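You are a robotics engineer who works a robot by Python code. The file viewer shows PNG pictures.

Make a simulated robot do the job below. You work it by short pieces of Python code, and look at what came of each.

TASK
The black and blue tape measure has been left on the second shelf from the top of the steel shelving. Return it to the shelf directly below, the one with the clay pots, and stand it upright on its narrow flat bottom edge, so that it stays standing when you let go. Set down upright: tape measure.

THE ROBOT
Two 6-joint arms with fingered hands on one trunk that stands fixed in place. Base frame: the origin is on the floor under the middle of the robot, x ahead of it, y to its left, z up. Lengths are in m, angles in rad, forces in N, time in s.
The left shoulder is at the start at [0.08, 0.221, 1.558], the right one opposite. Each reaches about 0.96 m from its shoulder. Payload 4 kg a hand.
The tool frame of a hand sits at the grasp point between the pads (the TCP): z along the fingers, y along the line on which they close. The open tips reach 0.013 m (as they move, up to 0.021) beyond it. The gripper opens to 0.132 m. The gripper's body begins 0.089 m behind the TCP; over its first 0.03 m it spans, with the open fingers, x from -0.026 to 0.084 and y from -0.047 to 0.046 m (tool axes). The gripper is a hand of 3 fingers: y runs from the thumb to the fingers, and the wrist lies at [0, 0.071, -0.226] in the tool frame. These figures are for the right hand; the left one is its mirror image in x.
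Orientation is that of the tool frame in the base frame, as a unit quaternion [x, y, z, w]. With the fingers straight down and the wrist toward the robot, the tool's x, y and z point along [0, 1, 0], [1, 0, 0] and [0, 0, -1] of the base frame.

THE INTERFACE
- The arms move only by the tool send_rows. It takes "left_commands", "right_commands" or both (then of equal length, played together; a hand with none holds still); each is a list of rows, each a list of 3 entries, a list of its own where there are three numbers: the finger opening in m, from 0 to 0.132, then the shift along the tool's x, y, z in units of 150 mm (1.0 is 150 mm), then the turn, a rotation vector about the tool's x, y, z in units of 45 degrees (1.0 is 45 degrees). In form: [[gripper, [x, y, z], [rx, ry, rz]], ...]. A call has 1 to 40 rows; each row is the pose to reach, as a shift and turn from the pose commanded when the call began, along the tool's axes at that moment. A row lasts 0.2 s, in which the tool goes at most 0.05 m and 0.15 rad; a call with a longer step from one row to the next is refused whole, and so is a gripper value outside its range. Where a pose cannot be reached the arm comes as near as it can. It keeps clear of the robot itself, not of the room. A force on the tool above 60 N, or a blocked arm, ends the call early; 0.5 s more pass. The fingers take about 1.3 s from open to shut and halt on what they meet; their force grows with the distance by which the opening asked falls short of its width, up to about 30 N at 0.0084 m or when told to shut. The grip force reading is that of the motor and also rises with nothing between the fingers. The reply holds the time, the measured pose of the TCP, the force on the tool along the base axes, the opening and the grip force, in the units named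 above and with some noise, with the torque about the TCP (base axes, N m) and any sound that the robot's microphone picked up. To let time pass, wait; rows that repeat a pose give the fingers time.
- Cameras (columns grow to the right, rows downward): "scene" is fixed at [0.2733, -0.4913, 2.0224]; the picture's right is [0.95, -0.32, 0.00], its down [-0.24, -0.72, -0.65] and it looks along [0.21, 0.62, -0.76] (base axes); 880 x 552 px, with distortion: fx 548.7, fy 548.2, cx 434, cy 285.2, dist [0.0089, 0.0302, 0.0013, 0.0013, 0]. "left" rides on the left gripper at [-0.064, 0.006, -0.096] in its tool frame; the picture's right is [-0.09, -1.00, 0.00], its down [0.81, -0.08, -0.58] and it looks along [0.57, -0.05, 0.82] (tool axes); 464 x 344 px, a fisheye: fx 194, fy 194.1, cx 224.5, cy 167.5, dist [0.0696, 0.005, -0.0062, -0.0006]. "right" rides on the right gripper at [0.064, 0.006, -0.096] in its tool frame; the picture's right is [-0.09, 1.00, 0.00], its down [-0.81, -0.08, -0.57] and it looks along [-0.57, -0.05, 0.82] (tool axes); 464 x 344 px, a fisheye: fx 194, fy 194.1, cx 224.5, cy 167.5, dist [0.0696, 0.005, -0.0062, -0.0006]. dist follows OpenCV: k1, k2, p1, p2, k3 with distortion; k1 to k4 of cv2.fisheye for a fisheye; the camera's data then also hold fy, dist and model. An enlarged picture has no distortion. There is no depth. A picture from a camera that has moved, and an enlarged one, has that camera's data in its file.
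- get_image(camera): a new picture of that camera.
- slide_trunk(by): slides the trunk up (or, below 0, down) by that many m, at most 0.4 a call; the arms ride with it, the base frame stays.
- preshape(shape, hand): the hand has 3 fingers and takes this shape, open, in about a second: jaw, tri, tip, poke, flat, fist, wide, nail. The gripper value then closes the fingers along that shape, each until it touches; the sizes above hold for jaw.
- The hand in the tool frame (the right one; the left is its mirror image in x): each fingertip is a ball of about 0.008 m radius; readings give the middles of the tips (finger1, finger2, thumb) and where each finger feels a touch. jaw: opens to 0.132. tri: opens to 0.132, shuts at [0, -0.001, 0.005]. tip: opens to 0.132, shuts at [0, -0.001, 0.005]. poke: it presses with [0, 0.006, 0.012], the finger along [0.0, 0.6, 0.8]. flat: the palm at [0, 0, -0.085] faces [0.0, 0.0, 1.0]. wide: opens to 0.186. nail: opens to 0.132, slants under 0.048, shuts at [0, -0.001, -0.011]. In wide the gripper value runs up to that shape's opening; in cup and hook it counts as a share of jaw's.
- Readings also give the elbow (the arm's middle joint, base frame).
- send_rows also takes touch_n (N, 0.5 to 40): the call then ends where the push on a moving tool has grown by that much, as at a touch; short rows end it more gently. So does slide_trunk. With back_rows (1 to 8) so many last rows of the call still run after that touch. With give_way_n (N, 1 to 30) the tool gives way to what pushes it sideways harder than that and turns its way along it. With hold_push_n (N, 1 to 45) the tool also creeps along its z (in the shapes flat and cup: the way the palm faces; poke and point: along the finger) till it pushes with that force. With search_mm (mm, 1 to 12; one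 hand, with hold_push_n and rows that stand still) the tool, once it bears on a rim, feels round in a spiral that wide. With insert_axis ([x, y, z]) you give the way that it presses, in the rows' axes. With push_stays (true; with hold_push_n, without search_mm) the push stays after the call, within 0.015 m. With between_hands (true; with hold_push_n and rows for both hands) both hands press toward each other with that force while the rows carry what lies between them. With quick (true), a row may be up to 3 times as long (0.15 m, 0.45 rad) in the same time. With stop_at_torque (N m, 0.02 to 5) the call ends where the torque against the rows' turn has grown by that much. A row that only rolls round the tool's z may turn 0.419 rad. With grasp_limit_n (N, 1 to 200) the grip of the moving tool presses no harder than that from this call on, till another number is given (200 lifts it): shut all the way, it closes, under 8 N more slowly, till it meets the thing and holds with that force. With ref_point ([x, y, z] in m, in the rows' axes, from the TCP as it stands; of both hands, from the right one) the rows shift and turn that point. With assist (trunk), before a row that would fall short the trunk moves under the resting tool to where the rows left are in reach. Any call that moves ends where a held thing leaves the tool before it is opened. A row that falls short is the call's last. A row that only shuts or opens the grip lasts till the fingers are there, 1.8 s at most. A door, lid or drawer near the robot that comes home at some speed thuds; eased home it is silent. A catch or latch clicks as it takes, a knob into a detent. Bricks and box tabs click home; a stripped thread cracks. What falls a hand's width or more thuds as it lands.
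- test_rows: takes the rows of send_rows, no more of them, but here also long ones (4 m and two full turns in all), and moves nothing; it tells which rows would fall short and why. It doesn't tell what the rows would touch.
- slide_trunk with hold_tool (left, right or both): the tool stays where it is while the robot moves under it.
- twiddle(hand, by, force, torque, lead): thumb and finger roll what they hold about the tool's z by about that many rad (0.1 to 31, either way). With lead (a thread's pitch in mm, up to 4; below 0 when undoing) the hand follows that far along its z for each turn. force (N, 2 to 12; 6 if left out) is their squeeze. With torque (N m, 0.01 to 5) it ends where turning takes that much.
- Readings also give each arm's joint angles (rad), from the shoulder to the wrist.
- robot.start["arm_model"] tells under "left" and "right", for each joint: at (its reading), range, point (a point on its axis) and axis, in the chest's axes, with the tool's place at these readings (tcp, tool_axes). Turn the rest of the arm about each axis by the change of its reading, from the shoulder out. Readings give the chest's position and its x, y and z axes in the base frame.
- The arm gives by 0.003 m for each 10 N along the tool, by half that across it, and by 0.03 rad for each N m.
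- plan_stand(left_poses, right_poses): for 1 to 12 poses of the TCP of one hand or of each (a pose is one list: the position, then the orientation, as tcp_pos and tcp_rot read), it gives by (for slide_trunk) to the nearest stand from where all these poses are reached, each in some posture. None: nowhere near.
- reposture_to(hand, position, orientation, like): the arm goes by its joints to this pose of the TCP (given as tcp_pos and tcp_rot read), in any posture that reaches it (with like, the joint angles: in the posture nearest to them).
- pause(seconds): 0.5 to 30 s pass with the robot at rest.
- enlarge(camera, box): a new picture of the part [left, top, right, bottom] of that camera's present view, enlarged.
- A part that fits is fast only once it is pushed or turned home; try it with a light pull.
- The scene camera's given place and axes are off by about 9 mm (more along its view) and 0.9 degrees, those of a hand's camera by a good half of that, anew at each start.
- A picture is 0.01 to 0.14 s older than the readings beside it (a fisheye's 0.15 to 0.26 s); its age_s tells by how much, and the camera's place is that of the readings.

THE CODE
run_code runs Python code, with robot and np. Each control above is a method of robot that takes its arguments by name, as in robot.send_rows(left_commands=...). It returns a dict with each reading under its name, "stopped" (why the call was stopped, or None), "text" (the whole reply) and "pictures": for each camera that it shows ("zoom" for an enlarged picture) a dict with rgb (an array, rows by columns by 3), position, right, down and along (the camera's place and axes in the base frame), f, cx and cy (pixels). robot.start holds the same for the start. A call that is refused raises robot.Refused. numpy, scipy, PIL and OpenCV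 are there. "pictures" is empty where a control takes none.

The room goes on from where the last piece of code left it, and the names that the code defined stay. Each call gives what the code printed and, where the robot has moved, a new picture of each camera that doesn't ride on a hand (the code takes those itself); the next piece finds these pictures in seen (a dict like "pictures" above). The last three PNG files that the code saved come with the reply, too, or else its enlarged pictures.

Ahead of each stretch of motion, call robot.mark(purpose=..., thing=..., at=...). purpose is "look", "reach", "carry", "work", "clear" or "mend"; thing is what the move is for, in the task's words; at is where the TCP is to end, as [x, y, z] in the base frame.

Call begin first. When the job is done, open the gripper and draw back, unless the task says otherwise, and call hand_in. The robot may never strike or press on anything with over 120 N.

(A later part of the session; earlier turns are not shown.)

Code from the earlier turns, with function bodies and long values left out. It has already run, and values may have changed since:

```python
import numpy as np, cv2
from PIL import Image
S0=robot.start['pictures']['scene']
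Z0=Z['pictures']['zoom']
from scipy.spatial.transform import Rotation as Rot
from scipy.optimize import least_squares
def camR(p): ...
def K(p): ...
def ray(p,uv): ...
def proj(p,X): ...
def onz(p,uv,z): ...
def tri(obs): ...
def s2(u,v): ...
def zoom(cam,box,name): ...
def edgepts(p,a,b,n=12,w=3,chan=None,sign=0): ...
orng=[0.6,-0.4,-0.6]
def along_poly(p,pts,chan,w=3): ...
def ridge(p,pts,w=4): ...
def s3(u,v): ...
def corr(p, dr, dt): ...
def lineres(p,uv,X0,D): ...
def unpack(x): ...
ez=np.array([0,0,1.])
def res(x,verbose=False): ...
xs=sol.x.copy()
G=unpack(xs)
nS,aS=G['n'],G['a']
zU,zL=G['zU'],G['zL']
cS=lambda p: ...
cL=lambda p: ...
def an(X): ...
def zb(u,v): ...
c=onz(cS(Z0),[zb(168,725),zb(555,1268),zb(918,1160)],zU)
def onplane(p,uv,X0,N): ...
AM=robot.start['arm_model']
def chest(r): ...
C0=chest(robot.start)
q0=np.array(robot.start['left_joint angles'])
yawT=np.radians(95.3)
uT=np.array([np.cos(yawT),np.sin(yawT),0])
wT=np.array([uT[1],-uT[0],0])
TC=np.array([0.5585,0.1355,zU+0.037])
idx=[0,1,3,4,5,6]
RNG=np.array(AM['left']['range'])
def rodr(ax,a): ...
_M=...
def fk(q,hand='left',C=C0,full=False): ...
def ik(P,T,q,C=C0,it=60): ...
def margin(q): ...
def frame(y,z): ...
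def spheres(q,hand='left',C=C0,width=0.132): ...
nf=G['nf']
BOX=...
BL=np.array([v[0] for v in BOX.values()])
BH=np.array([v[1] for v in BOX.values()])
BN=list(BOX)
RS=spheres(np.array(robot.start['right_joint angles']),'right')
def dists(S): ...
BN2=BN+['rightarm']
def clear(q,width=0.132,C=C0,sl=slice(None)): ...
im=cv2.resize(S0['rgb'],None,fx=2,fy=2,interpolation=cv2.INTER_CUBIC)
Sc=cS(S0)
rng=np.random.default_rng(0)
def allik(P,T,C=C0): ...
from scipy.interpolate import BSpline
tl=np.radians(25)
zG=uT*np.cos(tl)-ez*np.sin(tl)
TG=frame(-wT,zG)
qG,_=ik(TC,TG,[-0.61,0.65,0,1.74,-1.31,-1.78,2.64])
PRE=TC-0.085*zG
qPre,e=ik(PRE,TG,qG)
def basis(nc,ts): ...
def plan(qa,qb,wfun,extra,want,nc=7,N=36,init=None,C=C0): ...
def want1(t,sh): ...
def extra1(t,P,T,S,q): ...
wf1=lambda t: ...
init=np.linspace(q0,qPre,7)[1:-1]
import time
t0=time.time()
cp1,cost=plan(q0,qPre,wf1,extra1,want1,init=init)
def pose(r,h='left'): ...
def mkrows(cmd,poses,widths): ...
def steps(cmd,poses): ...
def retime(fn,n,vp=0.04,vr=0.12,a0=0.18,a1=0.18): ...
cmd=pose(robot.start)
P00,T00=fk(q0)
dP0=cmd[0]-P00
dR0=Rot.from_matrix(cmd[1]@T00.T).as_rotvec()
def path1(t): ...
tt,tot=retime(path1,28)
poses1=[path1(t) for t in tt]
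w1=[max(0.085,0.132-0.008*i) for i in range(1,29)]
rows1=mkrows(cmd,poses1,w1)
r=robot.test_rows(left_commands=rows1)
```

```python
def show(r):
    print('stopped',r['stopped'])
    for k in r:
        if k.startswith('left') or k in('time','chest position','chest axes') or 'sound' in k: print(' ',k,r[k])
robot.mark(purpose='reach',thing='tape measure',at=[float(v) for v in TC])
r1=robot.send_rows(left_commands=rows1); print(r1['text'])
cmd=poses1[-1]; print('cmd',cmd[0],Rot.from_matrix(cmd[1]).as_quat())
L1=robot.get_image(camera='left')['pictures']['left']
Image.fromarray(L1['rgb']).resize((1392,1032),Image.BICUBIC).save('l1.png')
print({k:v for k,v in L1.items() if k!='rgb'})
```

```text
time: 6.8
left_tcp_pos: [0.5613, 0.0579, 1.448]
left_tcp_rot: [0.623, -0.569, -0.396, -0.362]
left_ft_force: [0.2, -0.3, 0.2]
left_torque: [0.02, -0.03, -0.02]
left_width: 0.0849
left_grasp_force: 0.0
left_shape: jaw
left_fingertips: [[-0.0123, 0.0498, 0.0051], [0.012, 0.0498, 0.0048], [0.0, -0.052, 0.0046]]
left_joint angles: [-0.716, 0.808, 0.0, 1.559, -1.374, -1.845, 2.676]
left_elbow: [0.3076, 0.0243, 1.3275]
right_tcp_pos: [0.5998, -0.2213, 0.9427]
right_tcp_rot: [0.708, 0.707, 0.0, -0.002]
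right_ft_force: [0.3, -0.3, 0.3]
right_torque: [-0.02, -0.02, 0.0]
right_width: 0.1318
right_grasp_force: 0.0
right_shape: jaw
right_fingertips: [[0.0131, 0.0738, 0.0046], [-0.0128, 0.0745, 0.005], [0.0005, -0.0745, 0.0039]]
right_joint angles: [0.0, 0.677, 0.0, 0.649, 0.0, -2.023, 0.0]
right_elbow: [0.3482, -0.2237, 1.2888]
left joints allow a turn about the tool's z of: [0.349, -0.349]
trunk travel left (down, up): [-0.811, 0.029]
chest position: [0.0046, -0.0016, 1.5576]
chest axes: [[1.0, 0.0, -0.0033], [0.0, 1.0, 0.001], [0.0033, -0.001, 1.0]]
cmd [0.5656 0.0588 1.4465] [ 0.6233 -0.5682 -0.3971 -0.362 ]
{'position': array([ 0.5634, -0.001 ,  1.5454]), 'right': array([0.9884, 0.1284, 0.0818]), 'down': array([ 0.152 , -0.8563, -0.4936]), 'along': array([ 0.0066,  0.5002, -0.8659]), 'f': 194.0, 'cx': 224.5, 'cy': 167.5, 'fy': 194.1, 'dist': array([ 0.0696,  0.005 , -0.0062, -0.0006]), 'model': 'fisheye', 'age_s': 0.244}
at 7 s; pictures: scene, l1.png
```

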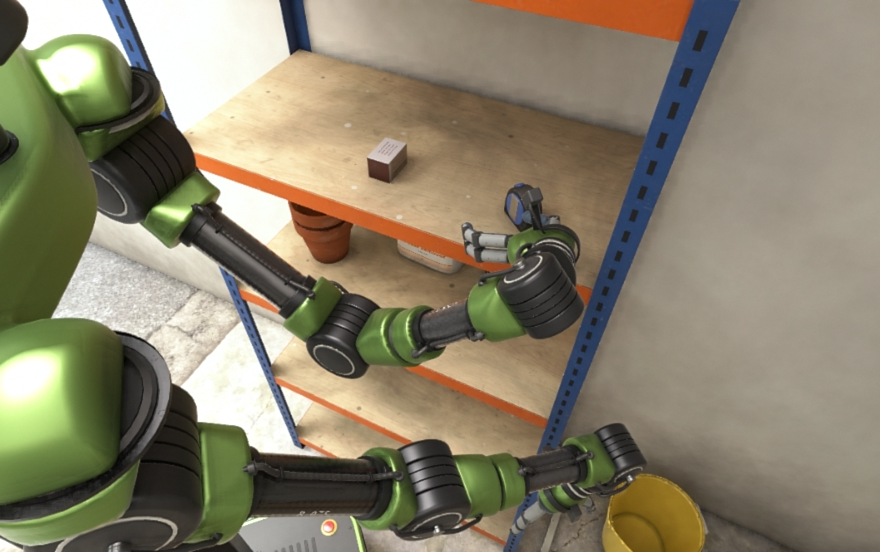

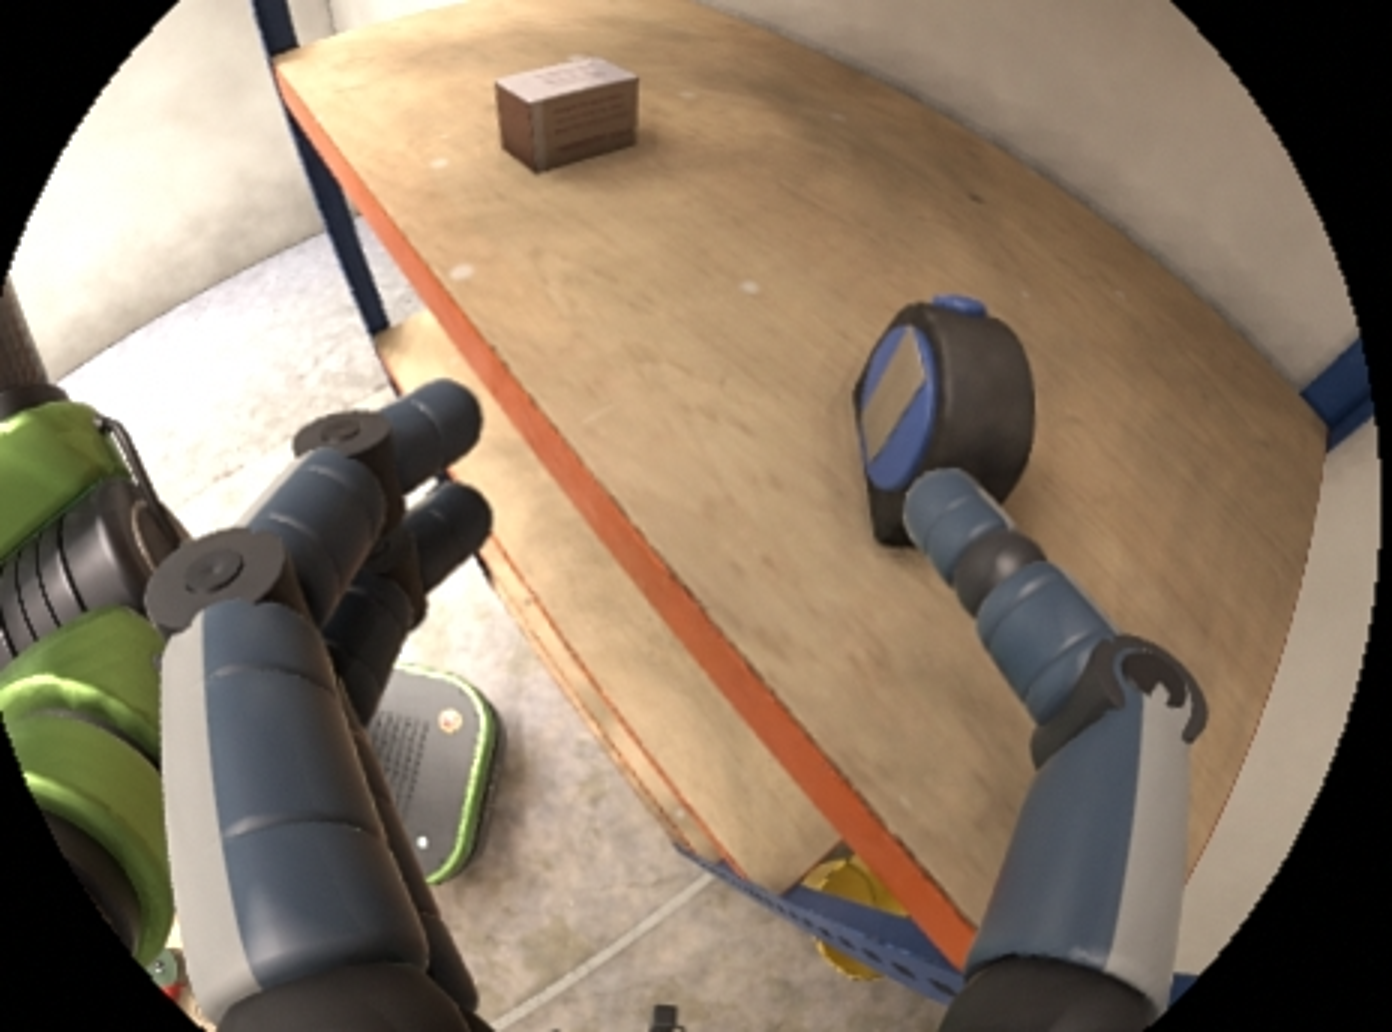

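```python
S1=seen['scene']
Z5=zoom('scene',[450,165,590,265],'z5.png')
ZL1=zoom('left',[255,85,375,195],'zl1.png')
L1b=robot.get_image(camera='left')['pictures']['left']
print('diff',np.abs(L1b['rgb'].astype(float)-L1['rgb']).mean(), L1b['position'])
Lc1=cL(L1)
print('corners',onz(Lc1,[s3(853,395),s3(878,545)],zU))
print('spot',onz(Lc1,[s3(750,288),s3(461,272),s3(540,172)],zU),onz(cS(S0),[s2(1047,447),s2(798,434),s2(780,365)],zU))
im=cv2.resize(L1['rgb'],None,fx=3,fy=3,interpolation=cv2.INTER_CUBIC)
for X in list(c)+[TC]:
    u=proj(Lc1,X)*3+1; cv2.circle(im,(int(u[0]),int(u[1])),4,(0,255,255),-1)
for aa in np.arange(-.35,.55,.03):
    for z in (zU,zU-.0415,zL):
        u=proj(Lc1,aa*aS+nf*nS+z*ez)*3+1; cv2.circle(im,(int(u[0]),int(u[1])),2,(0,255,0),-1)
Image.fromarray(im).save('l1o.png')
```

```text
z5.png {'position': array([ 0.2733, -0.4913,  2.0224]), 'right': array([ 0.947 , -0.3214,  0.    ]), 'down': array([-0.2438, -0.7185, -0.6514]), 'along': array([ 0.2094,  0.6169, -0.7587]), 'f': 3003.5, 'cx': -29.8, 'cy': 658.8, 'age_s': 0.065, 'rgb': (548, 880, 3)}
zl1.png {'position': array([ 0.5634, -0.001 ,  1.5454]), 'right': array([0.9884, 0.1284, 0.0818]), 'down': array([ 0.152 , -0.8563, -0.4936]), 'along': array([ 0.0066,  0.5002, -0.8659]), 'f': 562.6, 'cx': -89.6, 'cy': 335.6, 'age_s': 0.244, 'rgb': (464, 464, 3)}
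diff 1.206485147687784 [ 0.5634 -0.001   1.5454]
corners [[0.6223 0.1628 1.3736]
 [0.6282 0.0965 1.3736]]
spot [[0.5778 0.2187 1.3736]
 [0.4455 0.2072 1.3736]
 [0.4568 0.3023 1.3736]] [[0.6438 0.1275 1.3736]
 [0.4463 0.2109 1.3736]
 [0.4573 0.3069 1.3736]]
at 7 s; pictures: z5.png, zl1.png, l1o.png
```

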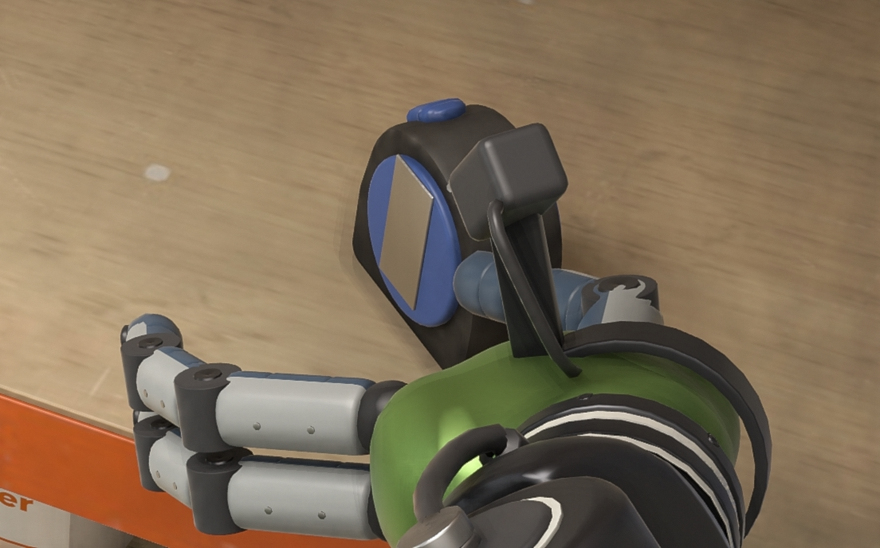

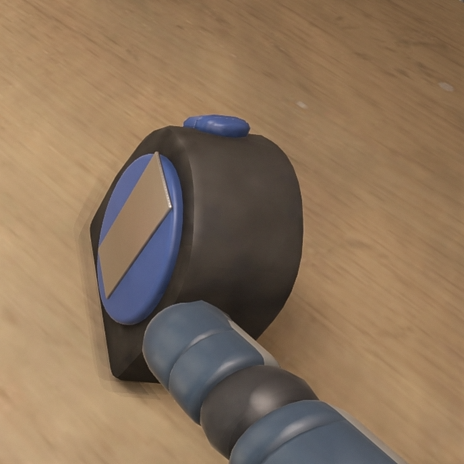

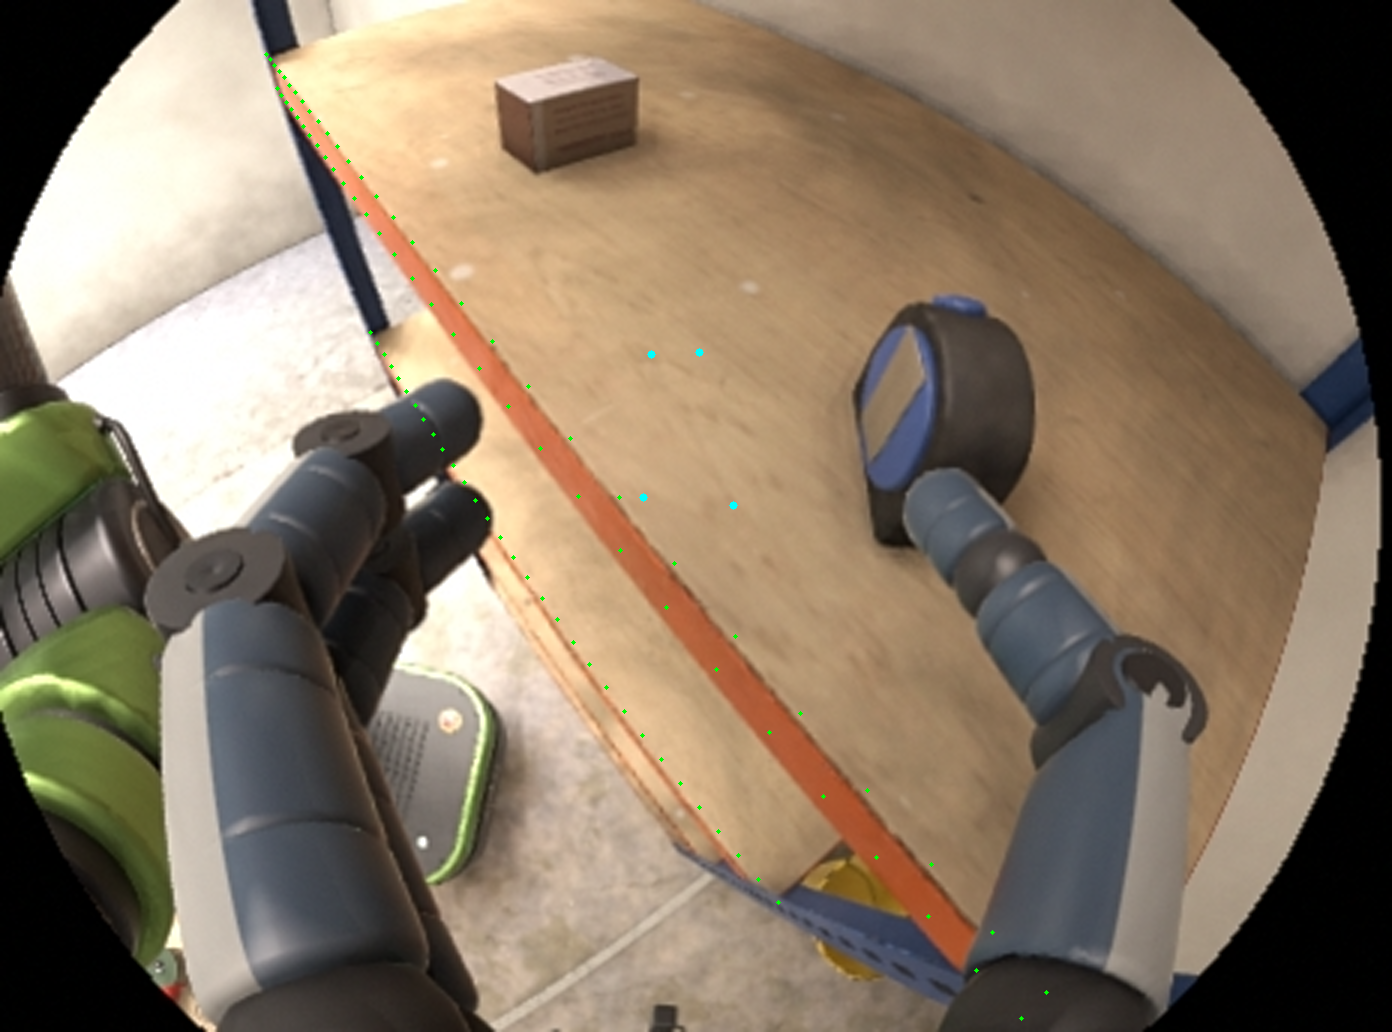

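```python
def e3(p,pts,chan,w=2.5):
    out=[]
    for a,b in zip(pts[:-1],pts[1:]): out.append(edgepts(p,s3(*a),s3(*b),5,w=w,chan=chan)[[1,3]])
    return np.vstack(out)
EL1={'top':e3(L1,[(360,178),(430,268),(515,378),(612,495),(700,605),(790,712),(880,822),(965,920)],orng),
     'bot':np.vstack([e3(L1,[(385,240),(440,320),(480,378)],orng),e3(L1,[(500,410),(590,528),(680,640),(760,735),(830,820)],orng)])}
Pl1,Rl1=pose(r1); tips1=[Pl1+Rl1@t for t in r1['left_fingertips']]
flat=[(S0,s2(798,434),s3(461,272)),(Z5,(157,173),s3(750,288)),(S0,s2(708,375),s3(438,163)),(S0,s2(1022,272),s3(976,198)),(S0,s2(780,365),s3(540,172))]
clipS=[(398,155),(433,197),(416,310),(380,262)]; clipL=[(157,152),(172,207),(107,298),(99,250)]
def res2(x,verbose=False):
    r0=res(x[:26]); g=unpack(x[:26]); n,a=g['n'],g['a']; r={}
    cs=lambda p: corr(p,x[:3],x[3:6]); cl=lambda p: corr(corr(p,x[6:9],x[9:12]),x[26:29],x[29:32])
    r['top']=lineres(cl(L1),EL1['top'],n*g['nf']+ez*g['zU'],a)
    r['bot']=lineres(cl(L1),EL1['bot'],n*g['nf']+ez*(g['zU']-g['hb']),a)
    r['flat']=np.concatenate([proj(cl(L1),onz(cs(p),u,g['zU']))-v for p,u,v in flat])
    r['clip']=np.array([tri([(cs(Z5),u),(cl(ZL1),v)])[1][0] for u,v in zip(clipS,clipL)])/0.0005
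    r['tips']=np.r_[proj(cs(Z5),tips1[2])-(482,283),proj(cs(Z5),tips1[0])-(152,341)]/8
    r['tipsL']=np.r_[proj(cl(L1),tips1[2])-s3(947,510),proj(cl(L1),tips1[0])-s3(442,418),proj(cl(L1),tips1[1])-s3(458,517)]/3
    r['pr']=np.r_[x[26:29]/0.002,x[29:32]/0.0005]*0.5
    if verbose:
        for k,v in r.items(): print(k,np.round(v,2))
    return np.concatenate([r0]+list(r.values()))
sol2=least_squares(res2,np.r_[xs,np.zeros(6)],loss='soft_l1',f_scale=0.5); x2=sol2.x
print(x2[:12],x2[26:]); print({k:np.round(v,4) for k,v in unpack(x2[:26]).items()}); res2(x2,True)
xs=x2[:26].copy(); G=unpack(xs); nS,aS=G['n'],G['a']; zU,zL,nf=G['zU'],G['zL'],G['nf']
clip=np.array([tri([(cS(Z5),u),(cL(ZL1),v)])[0] for u,v in zip(clipS,clipL)]); print(clip,clip[:,2]-zU)
print('clip centre',clip.mean(0))
for nm,cc in (('L',onz(cL(ZL1),[(90,226),(113,379)],zU)),('S',onz(cS(Z5),[(352,252),(444,372)],zU)),('S0',onz(cS(Z0),[zb(168,725),zb(555,1268),zb(918,1160)],zU))):
    print(nm,cc,np.degrees(np.arctan2(*(cc[0]-cc[1])[[1,0]])))
print('button',tri([(cS(Z5),(438,108)),(cL(ZL1),(220,123))]))
# clip edge direction from each view alone
for p,cl_ in ((cS(Z5),clipS),(cL(ZL1),clipL)):
    for i,j in ((0,1),(3,2)):
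        z=(clip[i,2]+clip[j,2])/2; d=onz(p,cl_[i],z)-onz(p,cl_[j],z); print(np.degrees(np.arctan2(d[1],d[0])))
```

```text
[ 0.0053  0.0025 -0.0062 -0.003   0.0016  0.0131  0.0075  0.0033  0.0036
 -0.0067 -0.0025  0.0048] [ 0.0004  0.0003 -0.0017 -0.0004  0.0001  0.0002]
{'yaw': np.float64(0.7906), 'nf': np.float64(0.4486), 'zU': np.float64(1.3733), 'zL': np.float64(0.9499), 'hb': np.float64(0.0426), 'z3': np.float64(0.5267), 'zT': np.float64(1.7549), 'aRi': np.float64(0.5141), 'aRo': np.float64(0.5517), 'aLo': np.float64(-0.3476), 'aLi': np.float64(-0.3077), 'nb': np.float64(0.8961), 'aL': np.float64(-0.3402), 'aR': np.float64(0.5477), 'n': array([0.7034, 0.7108, 0.    ]), 'a': array([ 0.7108, -0.7034,  0.    ])}
top [-0.45 -0.43 -0.47 -0.66 -0.26 -0.13 -0.25 -0.43 -0.19 -0.21 -0.25 -0.12
 -0.36 -0.09]
bot [0.02 0.14 0.38 0.43 0.28 0.48 0.6  0.82 0.8  0.9  0.86 0.95]
flat [ 0.12 -0.3   0.01  0.23  0.08 -0.18 -0.51  0.26  0.04  0.18]
clip [0.01 0.   0.76 1.35]
tips [ 0.21  0.26 -0.3   0.23]
tipsL [-0.67  0.19 -0.52 -0.04 -0.69  0.65]
pr [ 0.11  0.07 -0.44 -0.36  0.14  0.2 ]
[[0.6197 0.138  1.4351]
 [0.6213 0.1164 1.4358]
 [0.6229 0.1195 1.3881]
 [0.6173 0.1342 1.396 ]] [0.0618 0.0624 0.0147 0.0226]
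clip centre [0.6203 0.127  1.4137]
L [[0.624  0.1655 1.3733]
 [0.6293 0.0968 1.3733]] 94.45817715139376
S [[0.6231 0.165  1.3733]
 [0.628  0.1052 1.3733]] 94.66966475511852
S0 [[0.5386 0.165  1.3733]
 [0.5454 0.0995 1.3733]
 [0.5758 0.1017 1.3733]] 95.95413688072027
button (array([0.6375, 0.1496, 1.4393]), [0.00022756732487138703, 0.00022756732487153633])
95.48911166234465
93.90764608345263
95.37866956803806
94.9328243151463
at 7 s; pictures: none, as the robot has not moved
```

```python
BOX.update({'U':[(-0.348,nf,zU-0.043),(0.551,0.9,zU)],'L':[(-0.348,nf,zL-0.043),(0.551,0.9,zL)],'T':[(-0.348,nf,1.755),(0.551,0.9,1.8)],'postR':[(0.513,nf-0.003,0),(0.553,nf+0.04,1.8)]})
BL=np.array([v[0] for v in BOX.values()]);BH=np.array([v[1] for v in BOX.values()])
yawT=np.radians(95.0); uT=np.array([np.cos(yawT),np.sin(yawT),0]); wT=np.array([uT[1],-uT[0],0])
TC=np.array([0.641,0.130,zU+0.038]); print(an(TC))
q1=np.array(r1['left_joint angles']); C1=chest(r1)
print('fk vs measured',fk(q1,C=C1)[0]-Pl1, 'cmd-meas',cmd[0]-Pl1, Rot.from_matrix(cmd[1]@Rl1.T).as_rotvec())
def Tg(tilt,dyaw=0):
    t=np.radians(tilt); return rodr(ez,np.radians(dyaw))@frame(-wT,uT*np.cos(t)-ez*np.sin(t))
for dy in (0,-5):
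  for tilt in (25,35,40,45,50,55,60):
    T=Tg(tilt,dy); o=[]
    for back in (0,0.04,0.07):
        q,e=ik(TC-back*T[:,2],T,q1,C1); D=dists(spheres(q,C=C1,width=0.085))
        o.append(f"back {back}: q5 {q[5]:.2f} q6 {q[6]:.2f} post {D[:,3].min():.3f}({D[:,3].argmin()}) U {D[:20,0].min():.3f}({D[:20,0].argmin()})")
    print(dy,tilt,' | '.join(o))
```

```text
[[0.3642 0.5433 1.4113]]
fk vs measured [-0.0048  0.0017  0.0004] cmd-meas [ 0.0043  0.0009 -0.0015] [0.0016 0.0006 0.0022]
0 25 back 0: q5 -1.67 q6 2.77 post 0.007(15) U 0.046(16) | back 0.04: q5 -1.70 q6 2.80 post -0.010(16) U 0.063(16) | back 0.07: q5 -1.72 q6 2.84 post -0.023(16) U 0.077(16)
0 35 back 0: q5 -1.74 q6 2.81 post 0.014(15) U 0.065(16) | back 0.04: q5 -1.76 q6 2.83 post 0.001(16) U 0.079(5) | back 0.07: q5 -1.78 q6 2.85 post -0.017(16) U 0.087(5)
0 40 back 0: q5 -1.77 q6 2.83 post 0.020(15) U 0.064(5) | back 0.04: q5 -1.80 q6 2.84 post 0.005(15) U 0.072(5) | back 0.07: q5 -1.81 q6 2.86 post -0.010(16) U 0.080(5)
0 45 back 0: q5 -1.80 q6 2.85 post 0.027(15) U 0.058(5) | back 0.04: q5 -1.83 q6 2.86 post 0.009(15) U 0.065(5) | back 0.07: q5 -1.84 q6 2.88 post -0.001(16) U 0.073(5)
0 50 back 0: q5 -1.83 q6 2.88 post 0.036(15) U 0.051(5) | back 0.04: q5 -1.86 q6 2.89 post 0.017(15) U 0.057(5) | back 0.07: q5 -1.88 q6 2.90 post 0.007(15) U 0.064(5)
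0 55 back 0: q5 -1.86 q6 2.92 post 0.045(14) U 0.043(5) | back 0.04: q5 -1.89 q6 2.92 post 0.027(15) U 0.048(5) | back 0.07: q5 -1.91 q6 2.92 post 0.016(15) U 0.055(5)
0 60 back 0: q5 -1.89 q6 2.96 post 0.051(14) U 0.035(5) | back 0.04: q5 -1.92 q6 2.95 post 0.040(15) U 0.038(5) | back 0.07: q5 -1.94 q6 2.95 post 0.028(15) U 0.045(5)
-5 25 back 0: q5 -1.63 q6 2.71 post 0.021(15) U 0.046(16) | back 0.04: q5 -1.66 q6 2.73 post -0.001(16) U 0.063(16) | back 0.07: q5 -1.69 q6 2.76 post -0.008(18) U 0.079(16)
-5 35 back 0: q5 -1.71 q6 2.74 post 0.026(15) U 0.065(16) | back 0.04: q5 -1.74 q6 2.76 post 0.009(16) U 0.084(5) | back 0.07: q5 -1.75 q6 2.78 post -0.005(16) U 0.092(5)
-5 40 back 0: q5 -1.74 q6 2.76 post 0.030(15) U 0.067(5) | back 0.04: q5 -1.77 q6 2.77 post 0.015(16) U 0.077(5) | back 0.07: q5 -1.79 q6 2.79 post -0.000(16) U 0.084(5)
-5 45 back 0: q5 -1.78 q6 2.79 post 0.036(15) U 0.060(5) | back 0.04: q5 -1.81 q6 2.80 post 0.022(16) U 0.069(5) | back 0.07: q5 -1.83 q6 2.80 post 0.007(16) U 0.076(5)
-5 50 back 0: q5 -1.81 q6 2.82 post 0.044(15) U 0.053(5) | back 0.04: q5 -1.85 q6 2.82 post 0.028(15) U 0.060(5) | back 0.07: q5 -1.87 q6 2.83 post 0.016(16) U 0.066(5)
-5 55 back 0: q5 -1.85 q6 2.86 post 0.052(15) U 0.045(5) | back 0.04: q5 -1.88 q6 2.85 post 0.037(15) U 0.050(5) | back 0.07: q5 -1.90 q6 2.85 post 0.025(16) U 0.056(5)
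-5 60 back 0: q5 -1.88 q6 2.90 post 0.060(16) U 0.036(5) | back 0.04: q5 -1.92 q6 2.89 post 0.046(16) U 0.040(5) | back 0.07: q5 -1.94 q6 2.88 post 0.035(16) U 0.045(5)
at 7 s; pictures: none, as the robot has not moved
```

```python
from scipy.spatial.transform import Slerp
def bez(cps,t):
    c=[np.array(p,float) for p in cps]
    while len(c)>1: c=[(1-t)*a+t*b for a,b in zip(c[:-1],c[1:])]
    return c[0]
def slerp(Ta,Tb,t): return Ta@Rot.from_rotvec(Rot.from_matrix(Ta.T@Tb).as_rotvec()*t).as_matrix()
def tapedist(S,TCx=None):
    X=S[:,:3]-(TC if TCx is None else TCx); uu=X@uT; ww=X@wT; zz=X[:,2]
    d2=np.where(zz>0,np.hypot(uu,zz)-0.037,np.abs(uu)-0.037); d1=np.abs(ww)-0.021
    return (np.hypot(np.maximum(d2,0),np.maximum(d1,0))-S[:,3]).min()
def check(poses,q,C,widths,off=np.zeros(3),tape=True):
    for (P,T),wd in zip(poses,widths):
        q,e=ik(P+off,T,q,C); S=spheres(q,C=C,width=wd); S[:,:3]-=off; D=dists(S)
        print(np.round(P,3),np.round(q[idx],2),'m %.2f'%margin(q),' '.join('%s %.3f(%d)'%(BN2[j],D[:,j].min(),D[:,j].argmin()) for j in range(D.shape[1]) if D[:,j].min()<0.08),'tape %.3f'%tapedist(S) if tape else '')
    return q
TG=Tg(50); PRE2=TC-0.02*uT+0.058*ez-0.002*wT
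cmd=pose(r1)
path2=lambda t:(bez([cmd[0],cmd[0]+[0.005,0.02,0.035],PRE2+[-0.02,-0.008,0.025],PRE2],t),slerp(cmd[1],TG,t))
tt,tot=retime(path2,8,vp=0.025,a0=0.3,a1=0.3); poses2=[path2(t) for t in tt]
off1=fk(q1,C=C1)[0]-Pl1
qq=check(poses2,q1,C1,[0.085]*8,off1)
check([(PRE2+(TC-PRE2)*t,TG) for t in (.33,.66,1)],qq,C1,[0.085]*3,off1)
rows2=mkrows(cmd,poses2,[0.085]*8); print(steps(cmd,poses2).T)
print(robot.test_rows(left_commands=mkrows(cmd,poses2+[(TC,TG)],[0.085]*9))['text'])
```

```text
[0.562 0.061 1.453] [-0.71  0.82  1.57 -1.36 -1.85  2.67] m 0.16 U 0.068(28) postR 0.056(18) rightarm 0.071(7) tape 0.026
[0.568 0.069 1.464] [-0.68  0.85  1.59 -1.32 -1.87  2.66] m 0.14 U 0.078(24) postR 0.053(18) tape 0.026
[0.579 0.078 1.475] [-0.65  0.89  1.6  -1.26 -1.88  2.67] m 0.13 postR 0.046(16) tape 0.027
[0.594 0.088 1.481] [-0.61  0.93  1.59 -1.19 -1.89  2.69] m 0.12 postR 0.037(16) tape 0.029
[0.61  0.096 1.483] [-0.56  0.96  1.57 -1.11 -1.9   2.72] m 0.11 U 0.079(5) postR 0.031(16) tape 0.027
[0.626 0.104 1.48 ] [-0.52  0.98  1.55 -1.03 -1.9   2.77] m 0.11 U 0.066(5) postR 0.027(15) tape 0.025
[0.637 0.108 1.473] [-0.49  0.99  1.54 -0.96 -1.9   2.81] m 0.11 U 0.055(5) T 0.073(13) postR 0.022(15) tape 0.025
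[0.641 0.11  1.469] [-0.48  0.99  1.54 -0.93 -1.9   2.83] m 0.11 U 0.052(5) T 0.070(13) postR 0.022(15) tape 0.025
[0.641 0.117 1.45 ] [-0.47  0.95  1.56 -0.92 -1.88  2.84] m 0.13 U 0.050(5) postR 0.026(15) tape 0.019
[0.641 0.123 1.431] [-0.46  0.9   1.58 -0.91 -1.86  2.86] m 0.14 U 0.036(24) postR 0.031(15) tape 0.020
[0.641 0.13  1.411] [-0.45  0.86  1.6  -0.89 -1.84  2.87] m 0.13 U 0.016(24) postR 0.036(15) tape 0.020
[[0.0058 0.0149 0.0181 0.0183 0.0182 0.0178 0.0141 0.0054]
 [0.0211 0.0554 0.0674 0.0672 0.0681 0.0708 0.0609 0.0238]]
every row is in reach
left fingertips at the last pose, as now bent (base frame): [[0.591, 0.14, 1.415], [0.593, 0.122, 1.399], [0.694, 0.139, 1.408]]
at 7 s; pictures: scene
```

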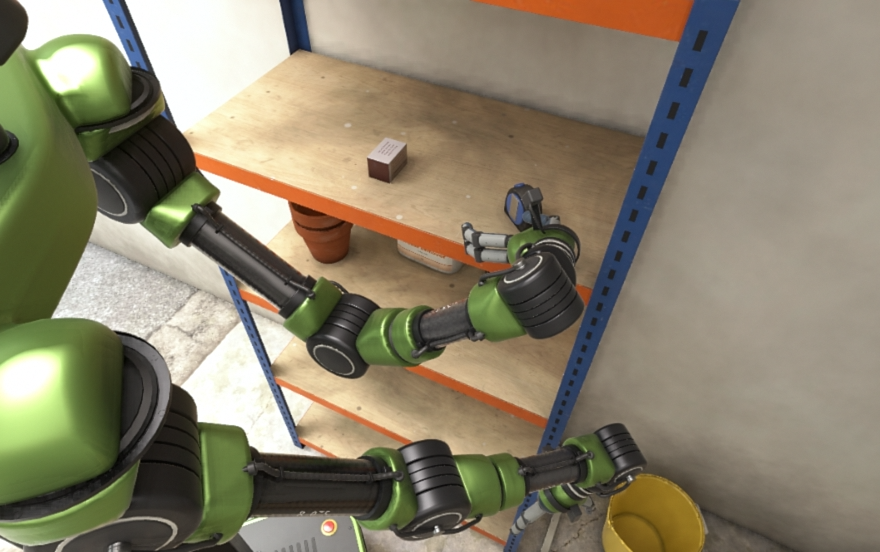

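```python
GR=TC-0.004*TG[:,2]
PRE2=GR-0.004*uT+0.052*ez-0.002*wT
path2=lambda t:(bez([cmd[0],cmd[0]+[0.003,0.024,0.04],PRE2+[-0.022,-0.003,0.03],PRE2],t),slerp(cmd[1],TG,t))
tt,tot=retime(path2,8,vp=0.025,a0=0.3,a1=0.3); poses2=[path2(t) for t in tt]
qq=check(poses2,q1,C1,[0.085]*8,off1)
rows2=mkrows(cmd,poses2,[0.085]*8)
robot.mark(purpose='reach',thing='tape measure',at=[float(v) for v in GR])
r2=robot.send_rows(left_commands=rows2); show(r2); print('target',PRE2,Rot.from_matrix(TG).as_quat())
L2=robot.get_image(camera='left')['pictures']['left']
im=cv2.resize(L2['rgb'],None,fx=3,fy=3,interpolation=cv2.INTER_CUBIC)
for X in list(clip[:3])+[np.array([0.6375,0.1496,1.4393])]:
    u=proj(cL(L2),X)*3+1; cv2.circle(im,(int(u[0]),int(u[1])),3,(0,255,255),-1)
Image.fromarray(im).save('l2.png')
ZL2=zoom('left',[150,100,310,260],'zl2.png')
```

```text
[0.562 0.061 1.453] [-0.71  0.82  1.57 -1.36 -1.85  2.67] m 0.16 U 0.068(28) postR 0.057(18) rightarm 0.071(7) tape 0.026
[0.567 0.071 1.466] [-0.68  0.85  1.6  -1.32 -1.87  2.65] m 0.14 U 0.079(24) postR 0.055(18) tape 0.025
[0.577 0.084 1.477] [-0.64  0.88  1.62 -1.26 -1.88  2.65] m 0.13 postR 0.050(16) tape 0.026
[0.591 0.097 1.483] [-0.6   0.92  1.62 -1.19 -1.89  2.66] m 0.12 postR 0.043(16) tape 0.027
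[0.607 0.108 1.484] [-0.55  0.95  1.61 -1.11 -1.9   2.69] m 0.11 U 0.075(5) postR 0.041(16) tape 0.025
[0.624 0.118 1.48 ] [-0.5   0.97  1.59 -1.02 -1.9   2.74] m 0.11 U 0.060(5) postR 0.034(15) tape 0.021
[0.636 0.122 1.471] [-0.47  0.97  1.57 -0.95 -1.9   2.79] m 0.11 U 0.049(5) T 0.071(13) postR 0.032(15) tape 0.022
[0.64  0.123 1.466] [-0.46  0.97  1.57 -0.92 -1.9   2.81] m 0.11 U 0.046(5) T 0.069(13) postR 0.032(15) tape 0.022
stopped None
  time 8.9
  left_tcp_pos [0.6392, 0.1257, 1.466]
  left_tcp_rot [0.693, -0.634, -0.253, -0.231]
  left_ft_force [-0.9, 0.6, -0.6]
  left_torque [0.03, 0.02, 0.01]
  left_width 0.0849
  left_grasp_force 0.1
  left_shape jaw
  left_fingertips [[-0.0123, 0.0498, 0.0051], [0.012, 0.0498, 0.0048], [0.0, -0.052, 0.0046]]
  left_joint angles [-0.459, 0.972, 0.0, 1.573, -0.925, -1.895, 2.81]
  left_elbow [0.3766, 0.0723, 1.3804]
  left joints allow a turn about the tool's z of [0.349, -0.175]
  chest position [0.0049, -0.0011, 1.5576]
  chest axes [[1.0, 0.0, -0.0036], [0.0, 1.0, 0.0007], [0.0036, -0.0007, 1.0]]
target [0.6396 0.1233 1.4664] [ 0.6928 -0.6348 -0.2522 -0.2311]
zl2.png {'position': array([0.637 , 0.111 , 1.5803]), 'right': array([0.9855, 0.1593, 0.0589]), 'down': array([ 0.1638, -0.983 , -0.0831]), 'along': array([ 0.0446,  0.0916, -0.9948]), 'f': 502.9, 'cx': 214.3, 'cy': 192.3, 'age_s': 0.242, 'rgb': (464, 464, 3)}
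at 9 s; pictures: scene, l2.png, zl2.png
```

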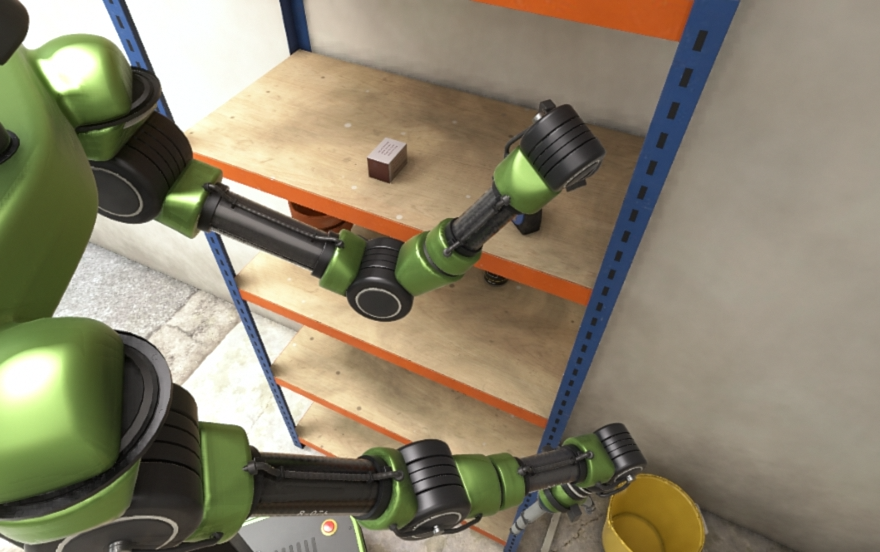

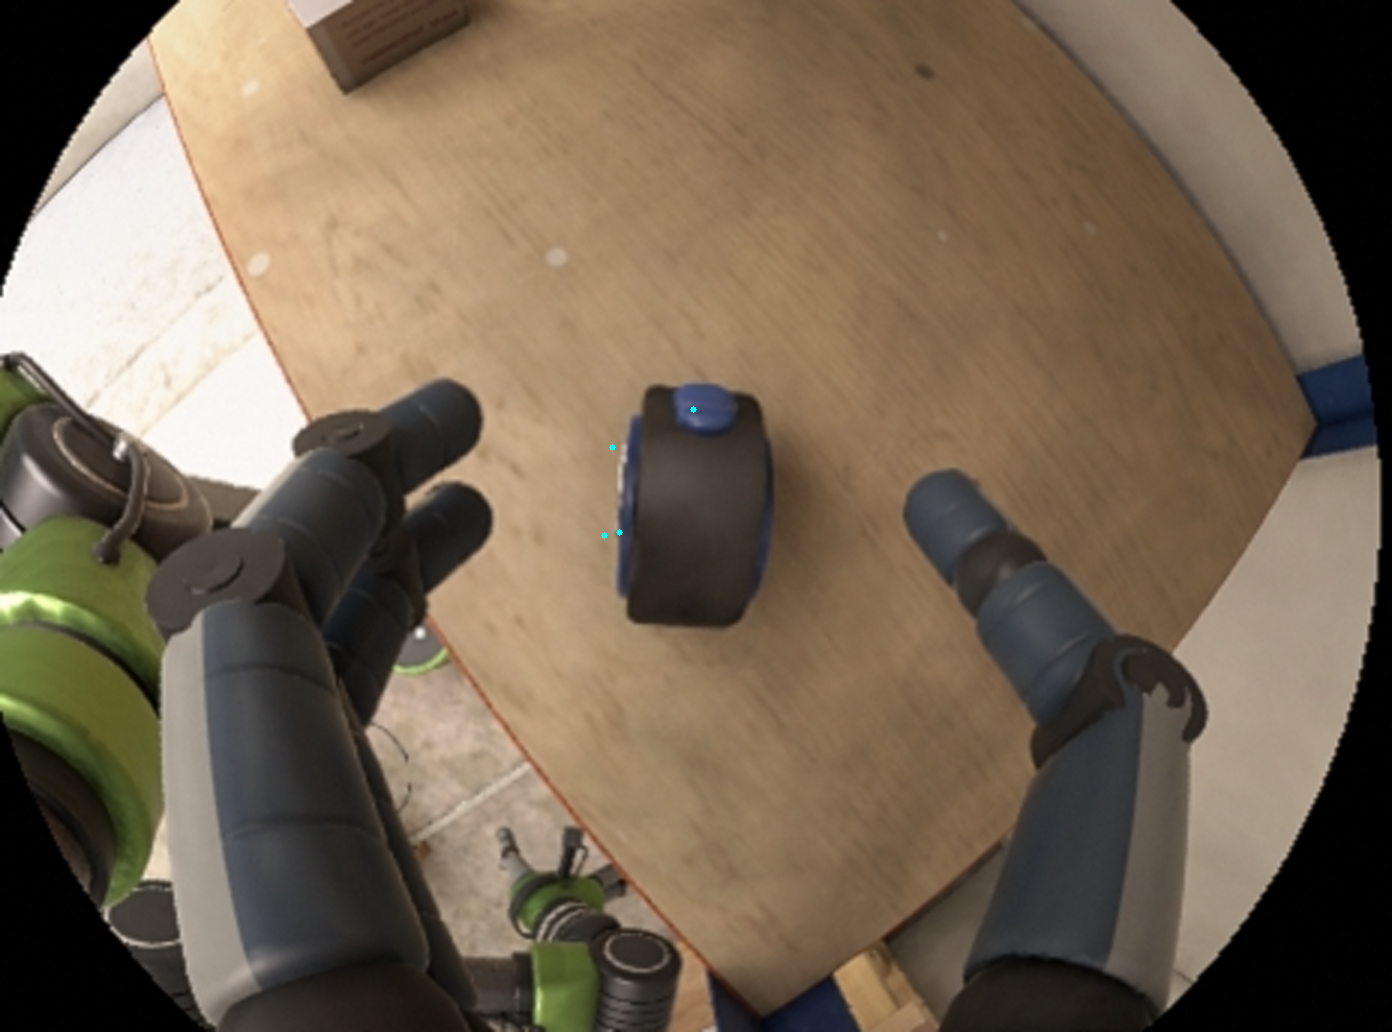

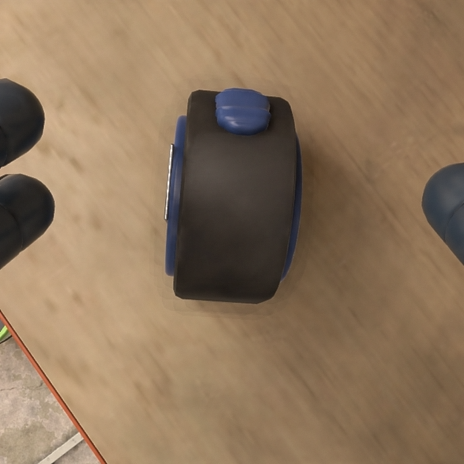

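```python
Pl2,Rl2=pose(r2); tips2=np.array([Pl2+Rl2@t for t in r2['left_fingertips']])
for nm,cam in (('corr',cL(ZL2)),('raw',ZL2)):
    print(nm)
    top=onz(cam,[(183,185),(296,193)],zU+0.070); print(' top',top,top.mean(0),np.linalg.norm(top[0]-top[1]))
    ends=onz(cam,[(190,91),(289,99),(175,296),(274,301)],zU+0.043); print(' ends',ends,ends.mean(0))
    d=(ends[0]+ends[1]-ends[2]-ends[3]); print(' yaw',np.degrees(np.arctan2(d[1],d[0])))
    cl_=onz(cam,[(171,145),(166,219)],zU+0.062); d=cl_[0]-cl_[1]; print(' clip',cl_,np.degrees(np.arctan2(d[1],d[0])))
    print(' tips',proj(cam,tips2))
print(tri([(cL(ZL1),(157,152)),(cL(ZL2),(171,145))]),tri([(cL(ZL1),(172,207)),(cL(ZL2),(166,219))]))
```

```text
corr
 top [[0.628  0.1266 1.4433]
 [0.658  0.1294 1.4433]] [0.643  0.128  1.4433] 0.030156873704634716
 ends [[0.6248 0.16   1.4163]
 [0.657  0.1629 1.4163]
 [0.6306 0.0948 1.4163]
 [0.6616 0.0979 1.4163]] [0.6435 0.1289 1.4163]
 yaw 94.55551313741869
 clip [[0.6227 0.1381 1.4353]
 [0.6247 0.1174 1.4353]] 95.60290229585873
 tips [[  1.2945 106.6809]
 [ 16.2129 201.7221]
 [454.2723 191.8737]]
raw
 top [[0.6344 0.1242 1.4433]
 [0.6655 0.1271 1.4433]] [0.6499 0.1257 1.4433] 0.031249265378698956
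 ends [[0.631  0.1581 1.4163]
 [0.6641 0.1613 1.4163]
 [0.6372 0.0911 1.4163]
 [0.6691 0.0944 1.4163]] [0.6504 0.1262 1.4163]
 yaw 94.79216331298815
 clip [[0.6289 0.1359 1.4353]
 [0.631  0.1145 1.4353]] 95.78136936871577
 tips [[-18.1598  94.5327]
 [ -1.5169 186.7501]
 [419.1239 178.6696]]
(array([0.6216, 0.139 , 1.4338]), [0.0011583289781297945, 0.0011583289781296599]) (array([0.6237, 0.118 , 1.4337]), [0.0011133629429043526, 0.0011133629429044365])
at 9 s; pictures: none, as the robot has not moved
```

```python
TC=np.array([0.6415,0.130,zU+0.038]); GR=TC-0.004*TG[:,2]
cmd=(Pl2,Rl2)
fr=[0.12,0.38,0.68,0.9,1.0,1.0]
poses3=[(cmd[0]+(GR-cmd[0])*f,slerp(cmd[1],TG,f)) for f in fr]
rows3=mkrows(cmd,poses3,[0.085]*5+[0.0])
r3=robot.send_rows(left_commands=rows3,grasp_limit_n=20); print(r3['text'].split('right_tcp_pos')[0]); print('target',GR)
L3=robot.get_image(camera='left')['pictures']['left']
Image.fromarray(L3['rgb']).resize((1392,1032),Image.BICUBIC).save('l3.png')
ZL3=zoom('left',[130,70,330,270],'zl3.png')
```

```text
time: 13.4
left_tcp_pos: [0.6436, 0.1275, 1.4141]
left_tcp_rot: [0.693, -0.634, -0.253, -0.23]
left_ft_force: [-0.2, 0.4, 0.7]
left_torque: [-0.04, 0.01, 0.0]
left_width: 0.0284
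left_grasp_force: 20.3
left_shape: jaw
left_fingertips: [[-0.0125, 0.0223, 0.0047], [0.0118, 0.022, 0.0044], [-0.0001, -0.0215, 0.0032]]
left_touch: [[-0.0116, 0.0162, 0.0048], [0.0128, 0.0165, 0.0049], [-0.0004, -0.0153, 0.0031]]
left_joint angles: [-0.452, 0.874, 0.0, 1.587, -0.899, -1.843, 2.878]
left_elbow: [0.3598, 0.0834, 1.3465]

target [0.6417 0.1274 1.4144]
zl3.png {'position': array([0.6409, 0.1139, 1.5275]), 'right': array([0.9855, 0.1598, 0.0573]), 'down': array([ 0.1642, -0.983 , -0.0828]), 'along': array([ 0.0431,  0.091 , -0.9949]), 'f': 382.7, 'cx': 216.9, 'cy': 225.0, 'age_s': 0.238, 'rgb': (464, 464, 3)}
at 13 s; pictures: scene, l3.png, zl3.png
```

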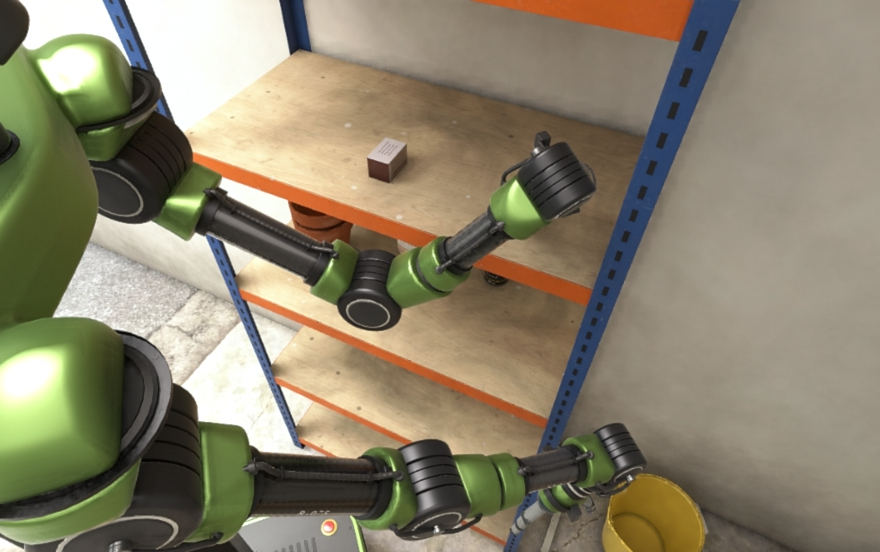

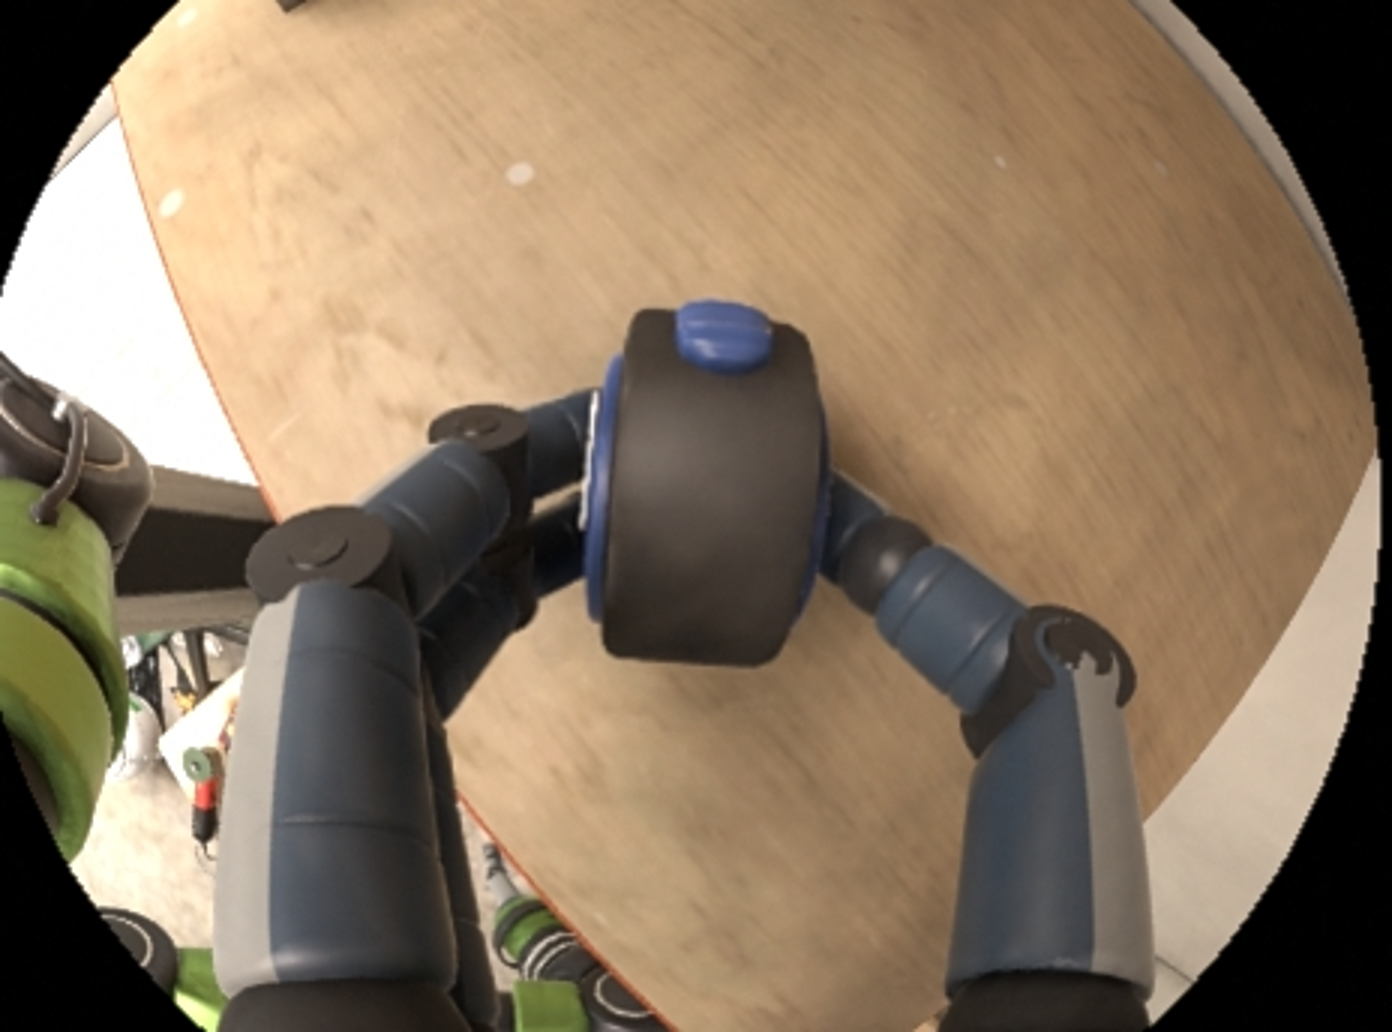

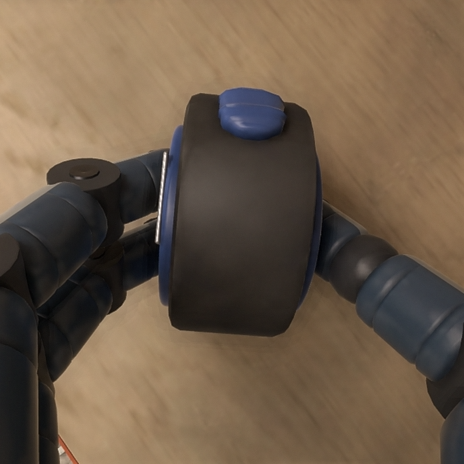

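```python
Pl3,Rl3=pose(r3); q3=np.array(r3['left_joint angles']); C3=chest(r3); off3=fk(q3,C=C3)[0]-Pl3
hgt=Pl3[2]-zU; print('tcp above shelf',hgt,off3)
OC=np.array([Pl3[0],0.130,zU+0.036])
objloc=np.array([Rl3.T@(OC+uT*du+ez*dz-Pl3) for du,dz in ((0,0.0),(.018,-.018),(-.018,-.018))]); objr=np.array([0.040,0.026,0.026])
upl=Rl3.T@ez
def SP(a_,n_,z): return a_*aS+n_*nS+z*ez
for a_,n_ in ((0.30,0.555),(0.25,0.555),(0.33,0.555)):
  for dy in (0,-15,-25,-35,-50):
    T=rodr(ez,np.radians(dy))@Rl3; q,e=ik(SP(a_,n_,zL+hgt),T,[-0.3,0.6,0,1.0,-1.2,-1.0,2.6],C3); D=dists(spheres(q,C=C3,width=0.085))
    print(a_,n_,dy,np.round(q[idx],2),'m %.2f'%margin(q),' '.join('%s %.3f(%d)'%(BN2[j],D[:,j].min(),D[:,j].argmin()) for j in range(D.shape[1]) if D[:,j].min()<0.12))
```

```text
tcp above shelf 0.04075866050266841 [-0.0062  0.001   0.0025]
0.3 0.555 0 [-0.38  0.35  1.17 -0.91 -1.18  3.57] m -0.56 U 0.102(13) L 0.019(24) postR 0.099(15)
0.3 0.555 -15 [-0.37  0.22  1.35 -0.8  -1.01  3.32] m -0.32 U 0.106(13) L 0.019(24)
0.3 0.555 -25 [-0.35  0.15  1.45 -0.69 -0.89  3.12] m -0.12 U 0.109(13) L 0.019(24)
0.3 0.555 -35 [-0.32  0.08  1.53 -0.52 -0.79  2.88] m 0.12 U 0.111(13) L 0.019(24)
0.3 0.555 -50 [-0.24  0.    1.62 -0.14 -0.69  2.4 ] m 0.61 U 0.117(13) L 0.019(24)
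0.25 0.555 0 [-0.34  0.21  1.36 -0.88 -1.19  3.49] m -0.49 U 0.103(13) L 0.019(24)
0.25 0.555 -15 [-0.32  0.1   1.51 -0.77 -1.    3.25] m -0.25 U 0.107(13) L 0.019(24)
0.25 0.555 -25 [-0.3   0.02  1.59 -0.64 -0.88  3.05] m -0.05 U 0.109(13) L 0.019(24)
0.25 0.555 -35 [-0.26 -0.04  1.66 -0.45 -0.77  2.79] m 0.21 U 0.112(13) L 0.019(24)
0.25 0.555 -50 [-0.16 -0.11  1.73 -0.04 -0.69  2.28] m 0.73 U 0.120(13) L 0.019(24)
0.33 0.555 0 [-0.4   0.44  1.02 -0.93 -1.17  3.62] m -0.62 U 0.102(13) L 0.019(24) postR 0.069(15) rightarm 0.117(14)
0.33 0.555 -15 [-0.4   0.31  1.23 -0.83 -1.01  3.37] m -0.37 U 0.106(13) L 0.019(24) postR 0.092(16)
0.33 0.555 -25 [-0.38  0.23  1.34 -0.72 -0.89  3.17] m -0.17 U 0.108(13) L 0.019(24) postR 0.104(16)
0.33 0.555 -35 [-0.35  0.16  1.43 -0.55 -0.79  2.93] m 0.07 U 0.110(13) L 0.019(24) postR 0.114(18)
0.33 0.555 -50 [-0.28  0.07  1.54 -0.19 -0.68  2.46] m 0.54 U 0.116(13) L 0.019(24) postR 0.117(30)
at 13 s; pictures: none, as the robot has not moved
```

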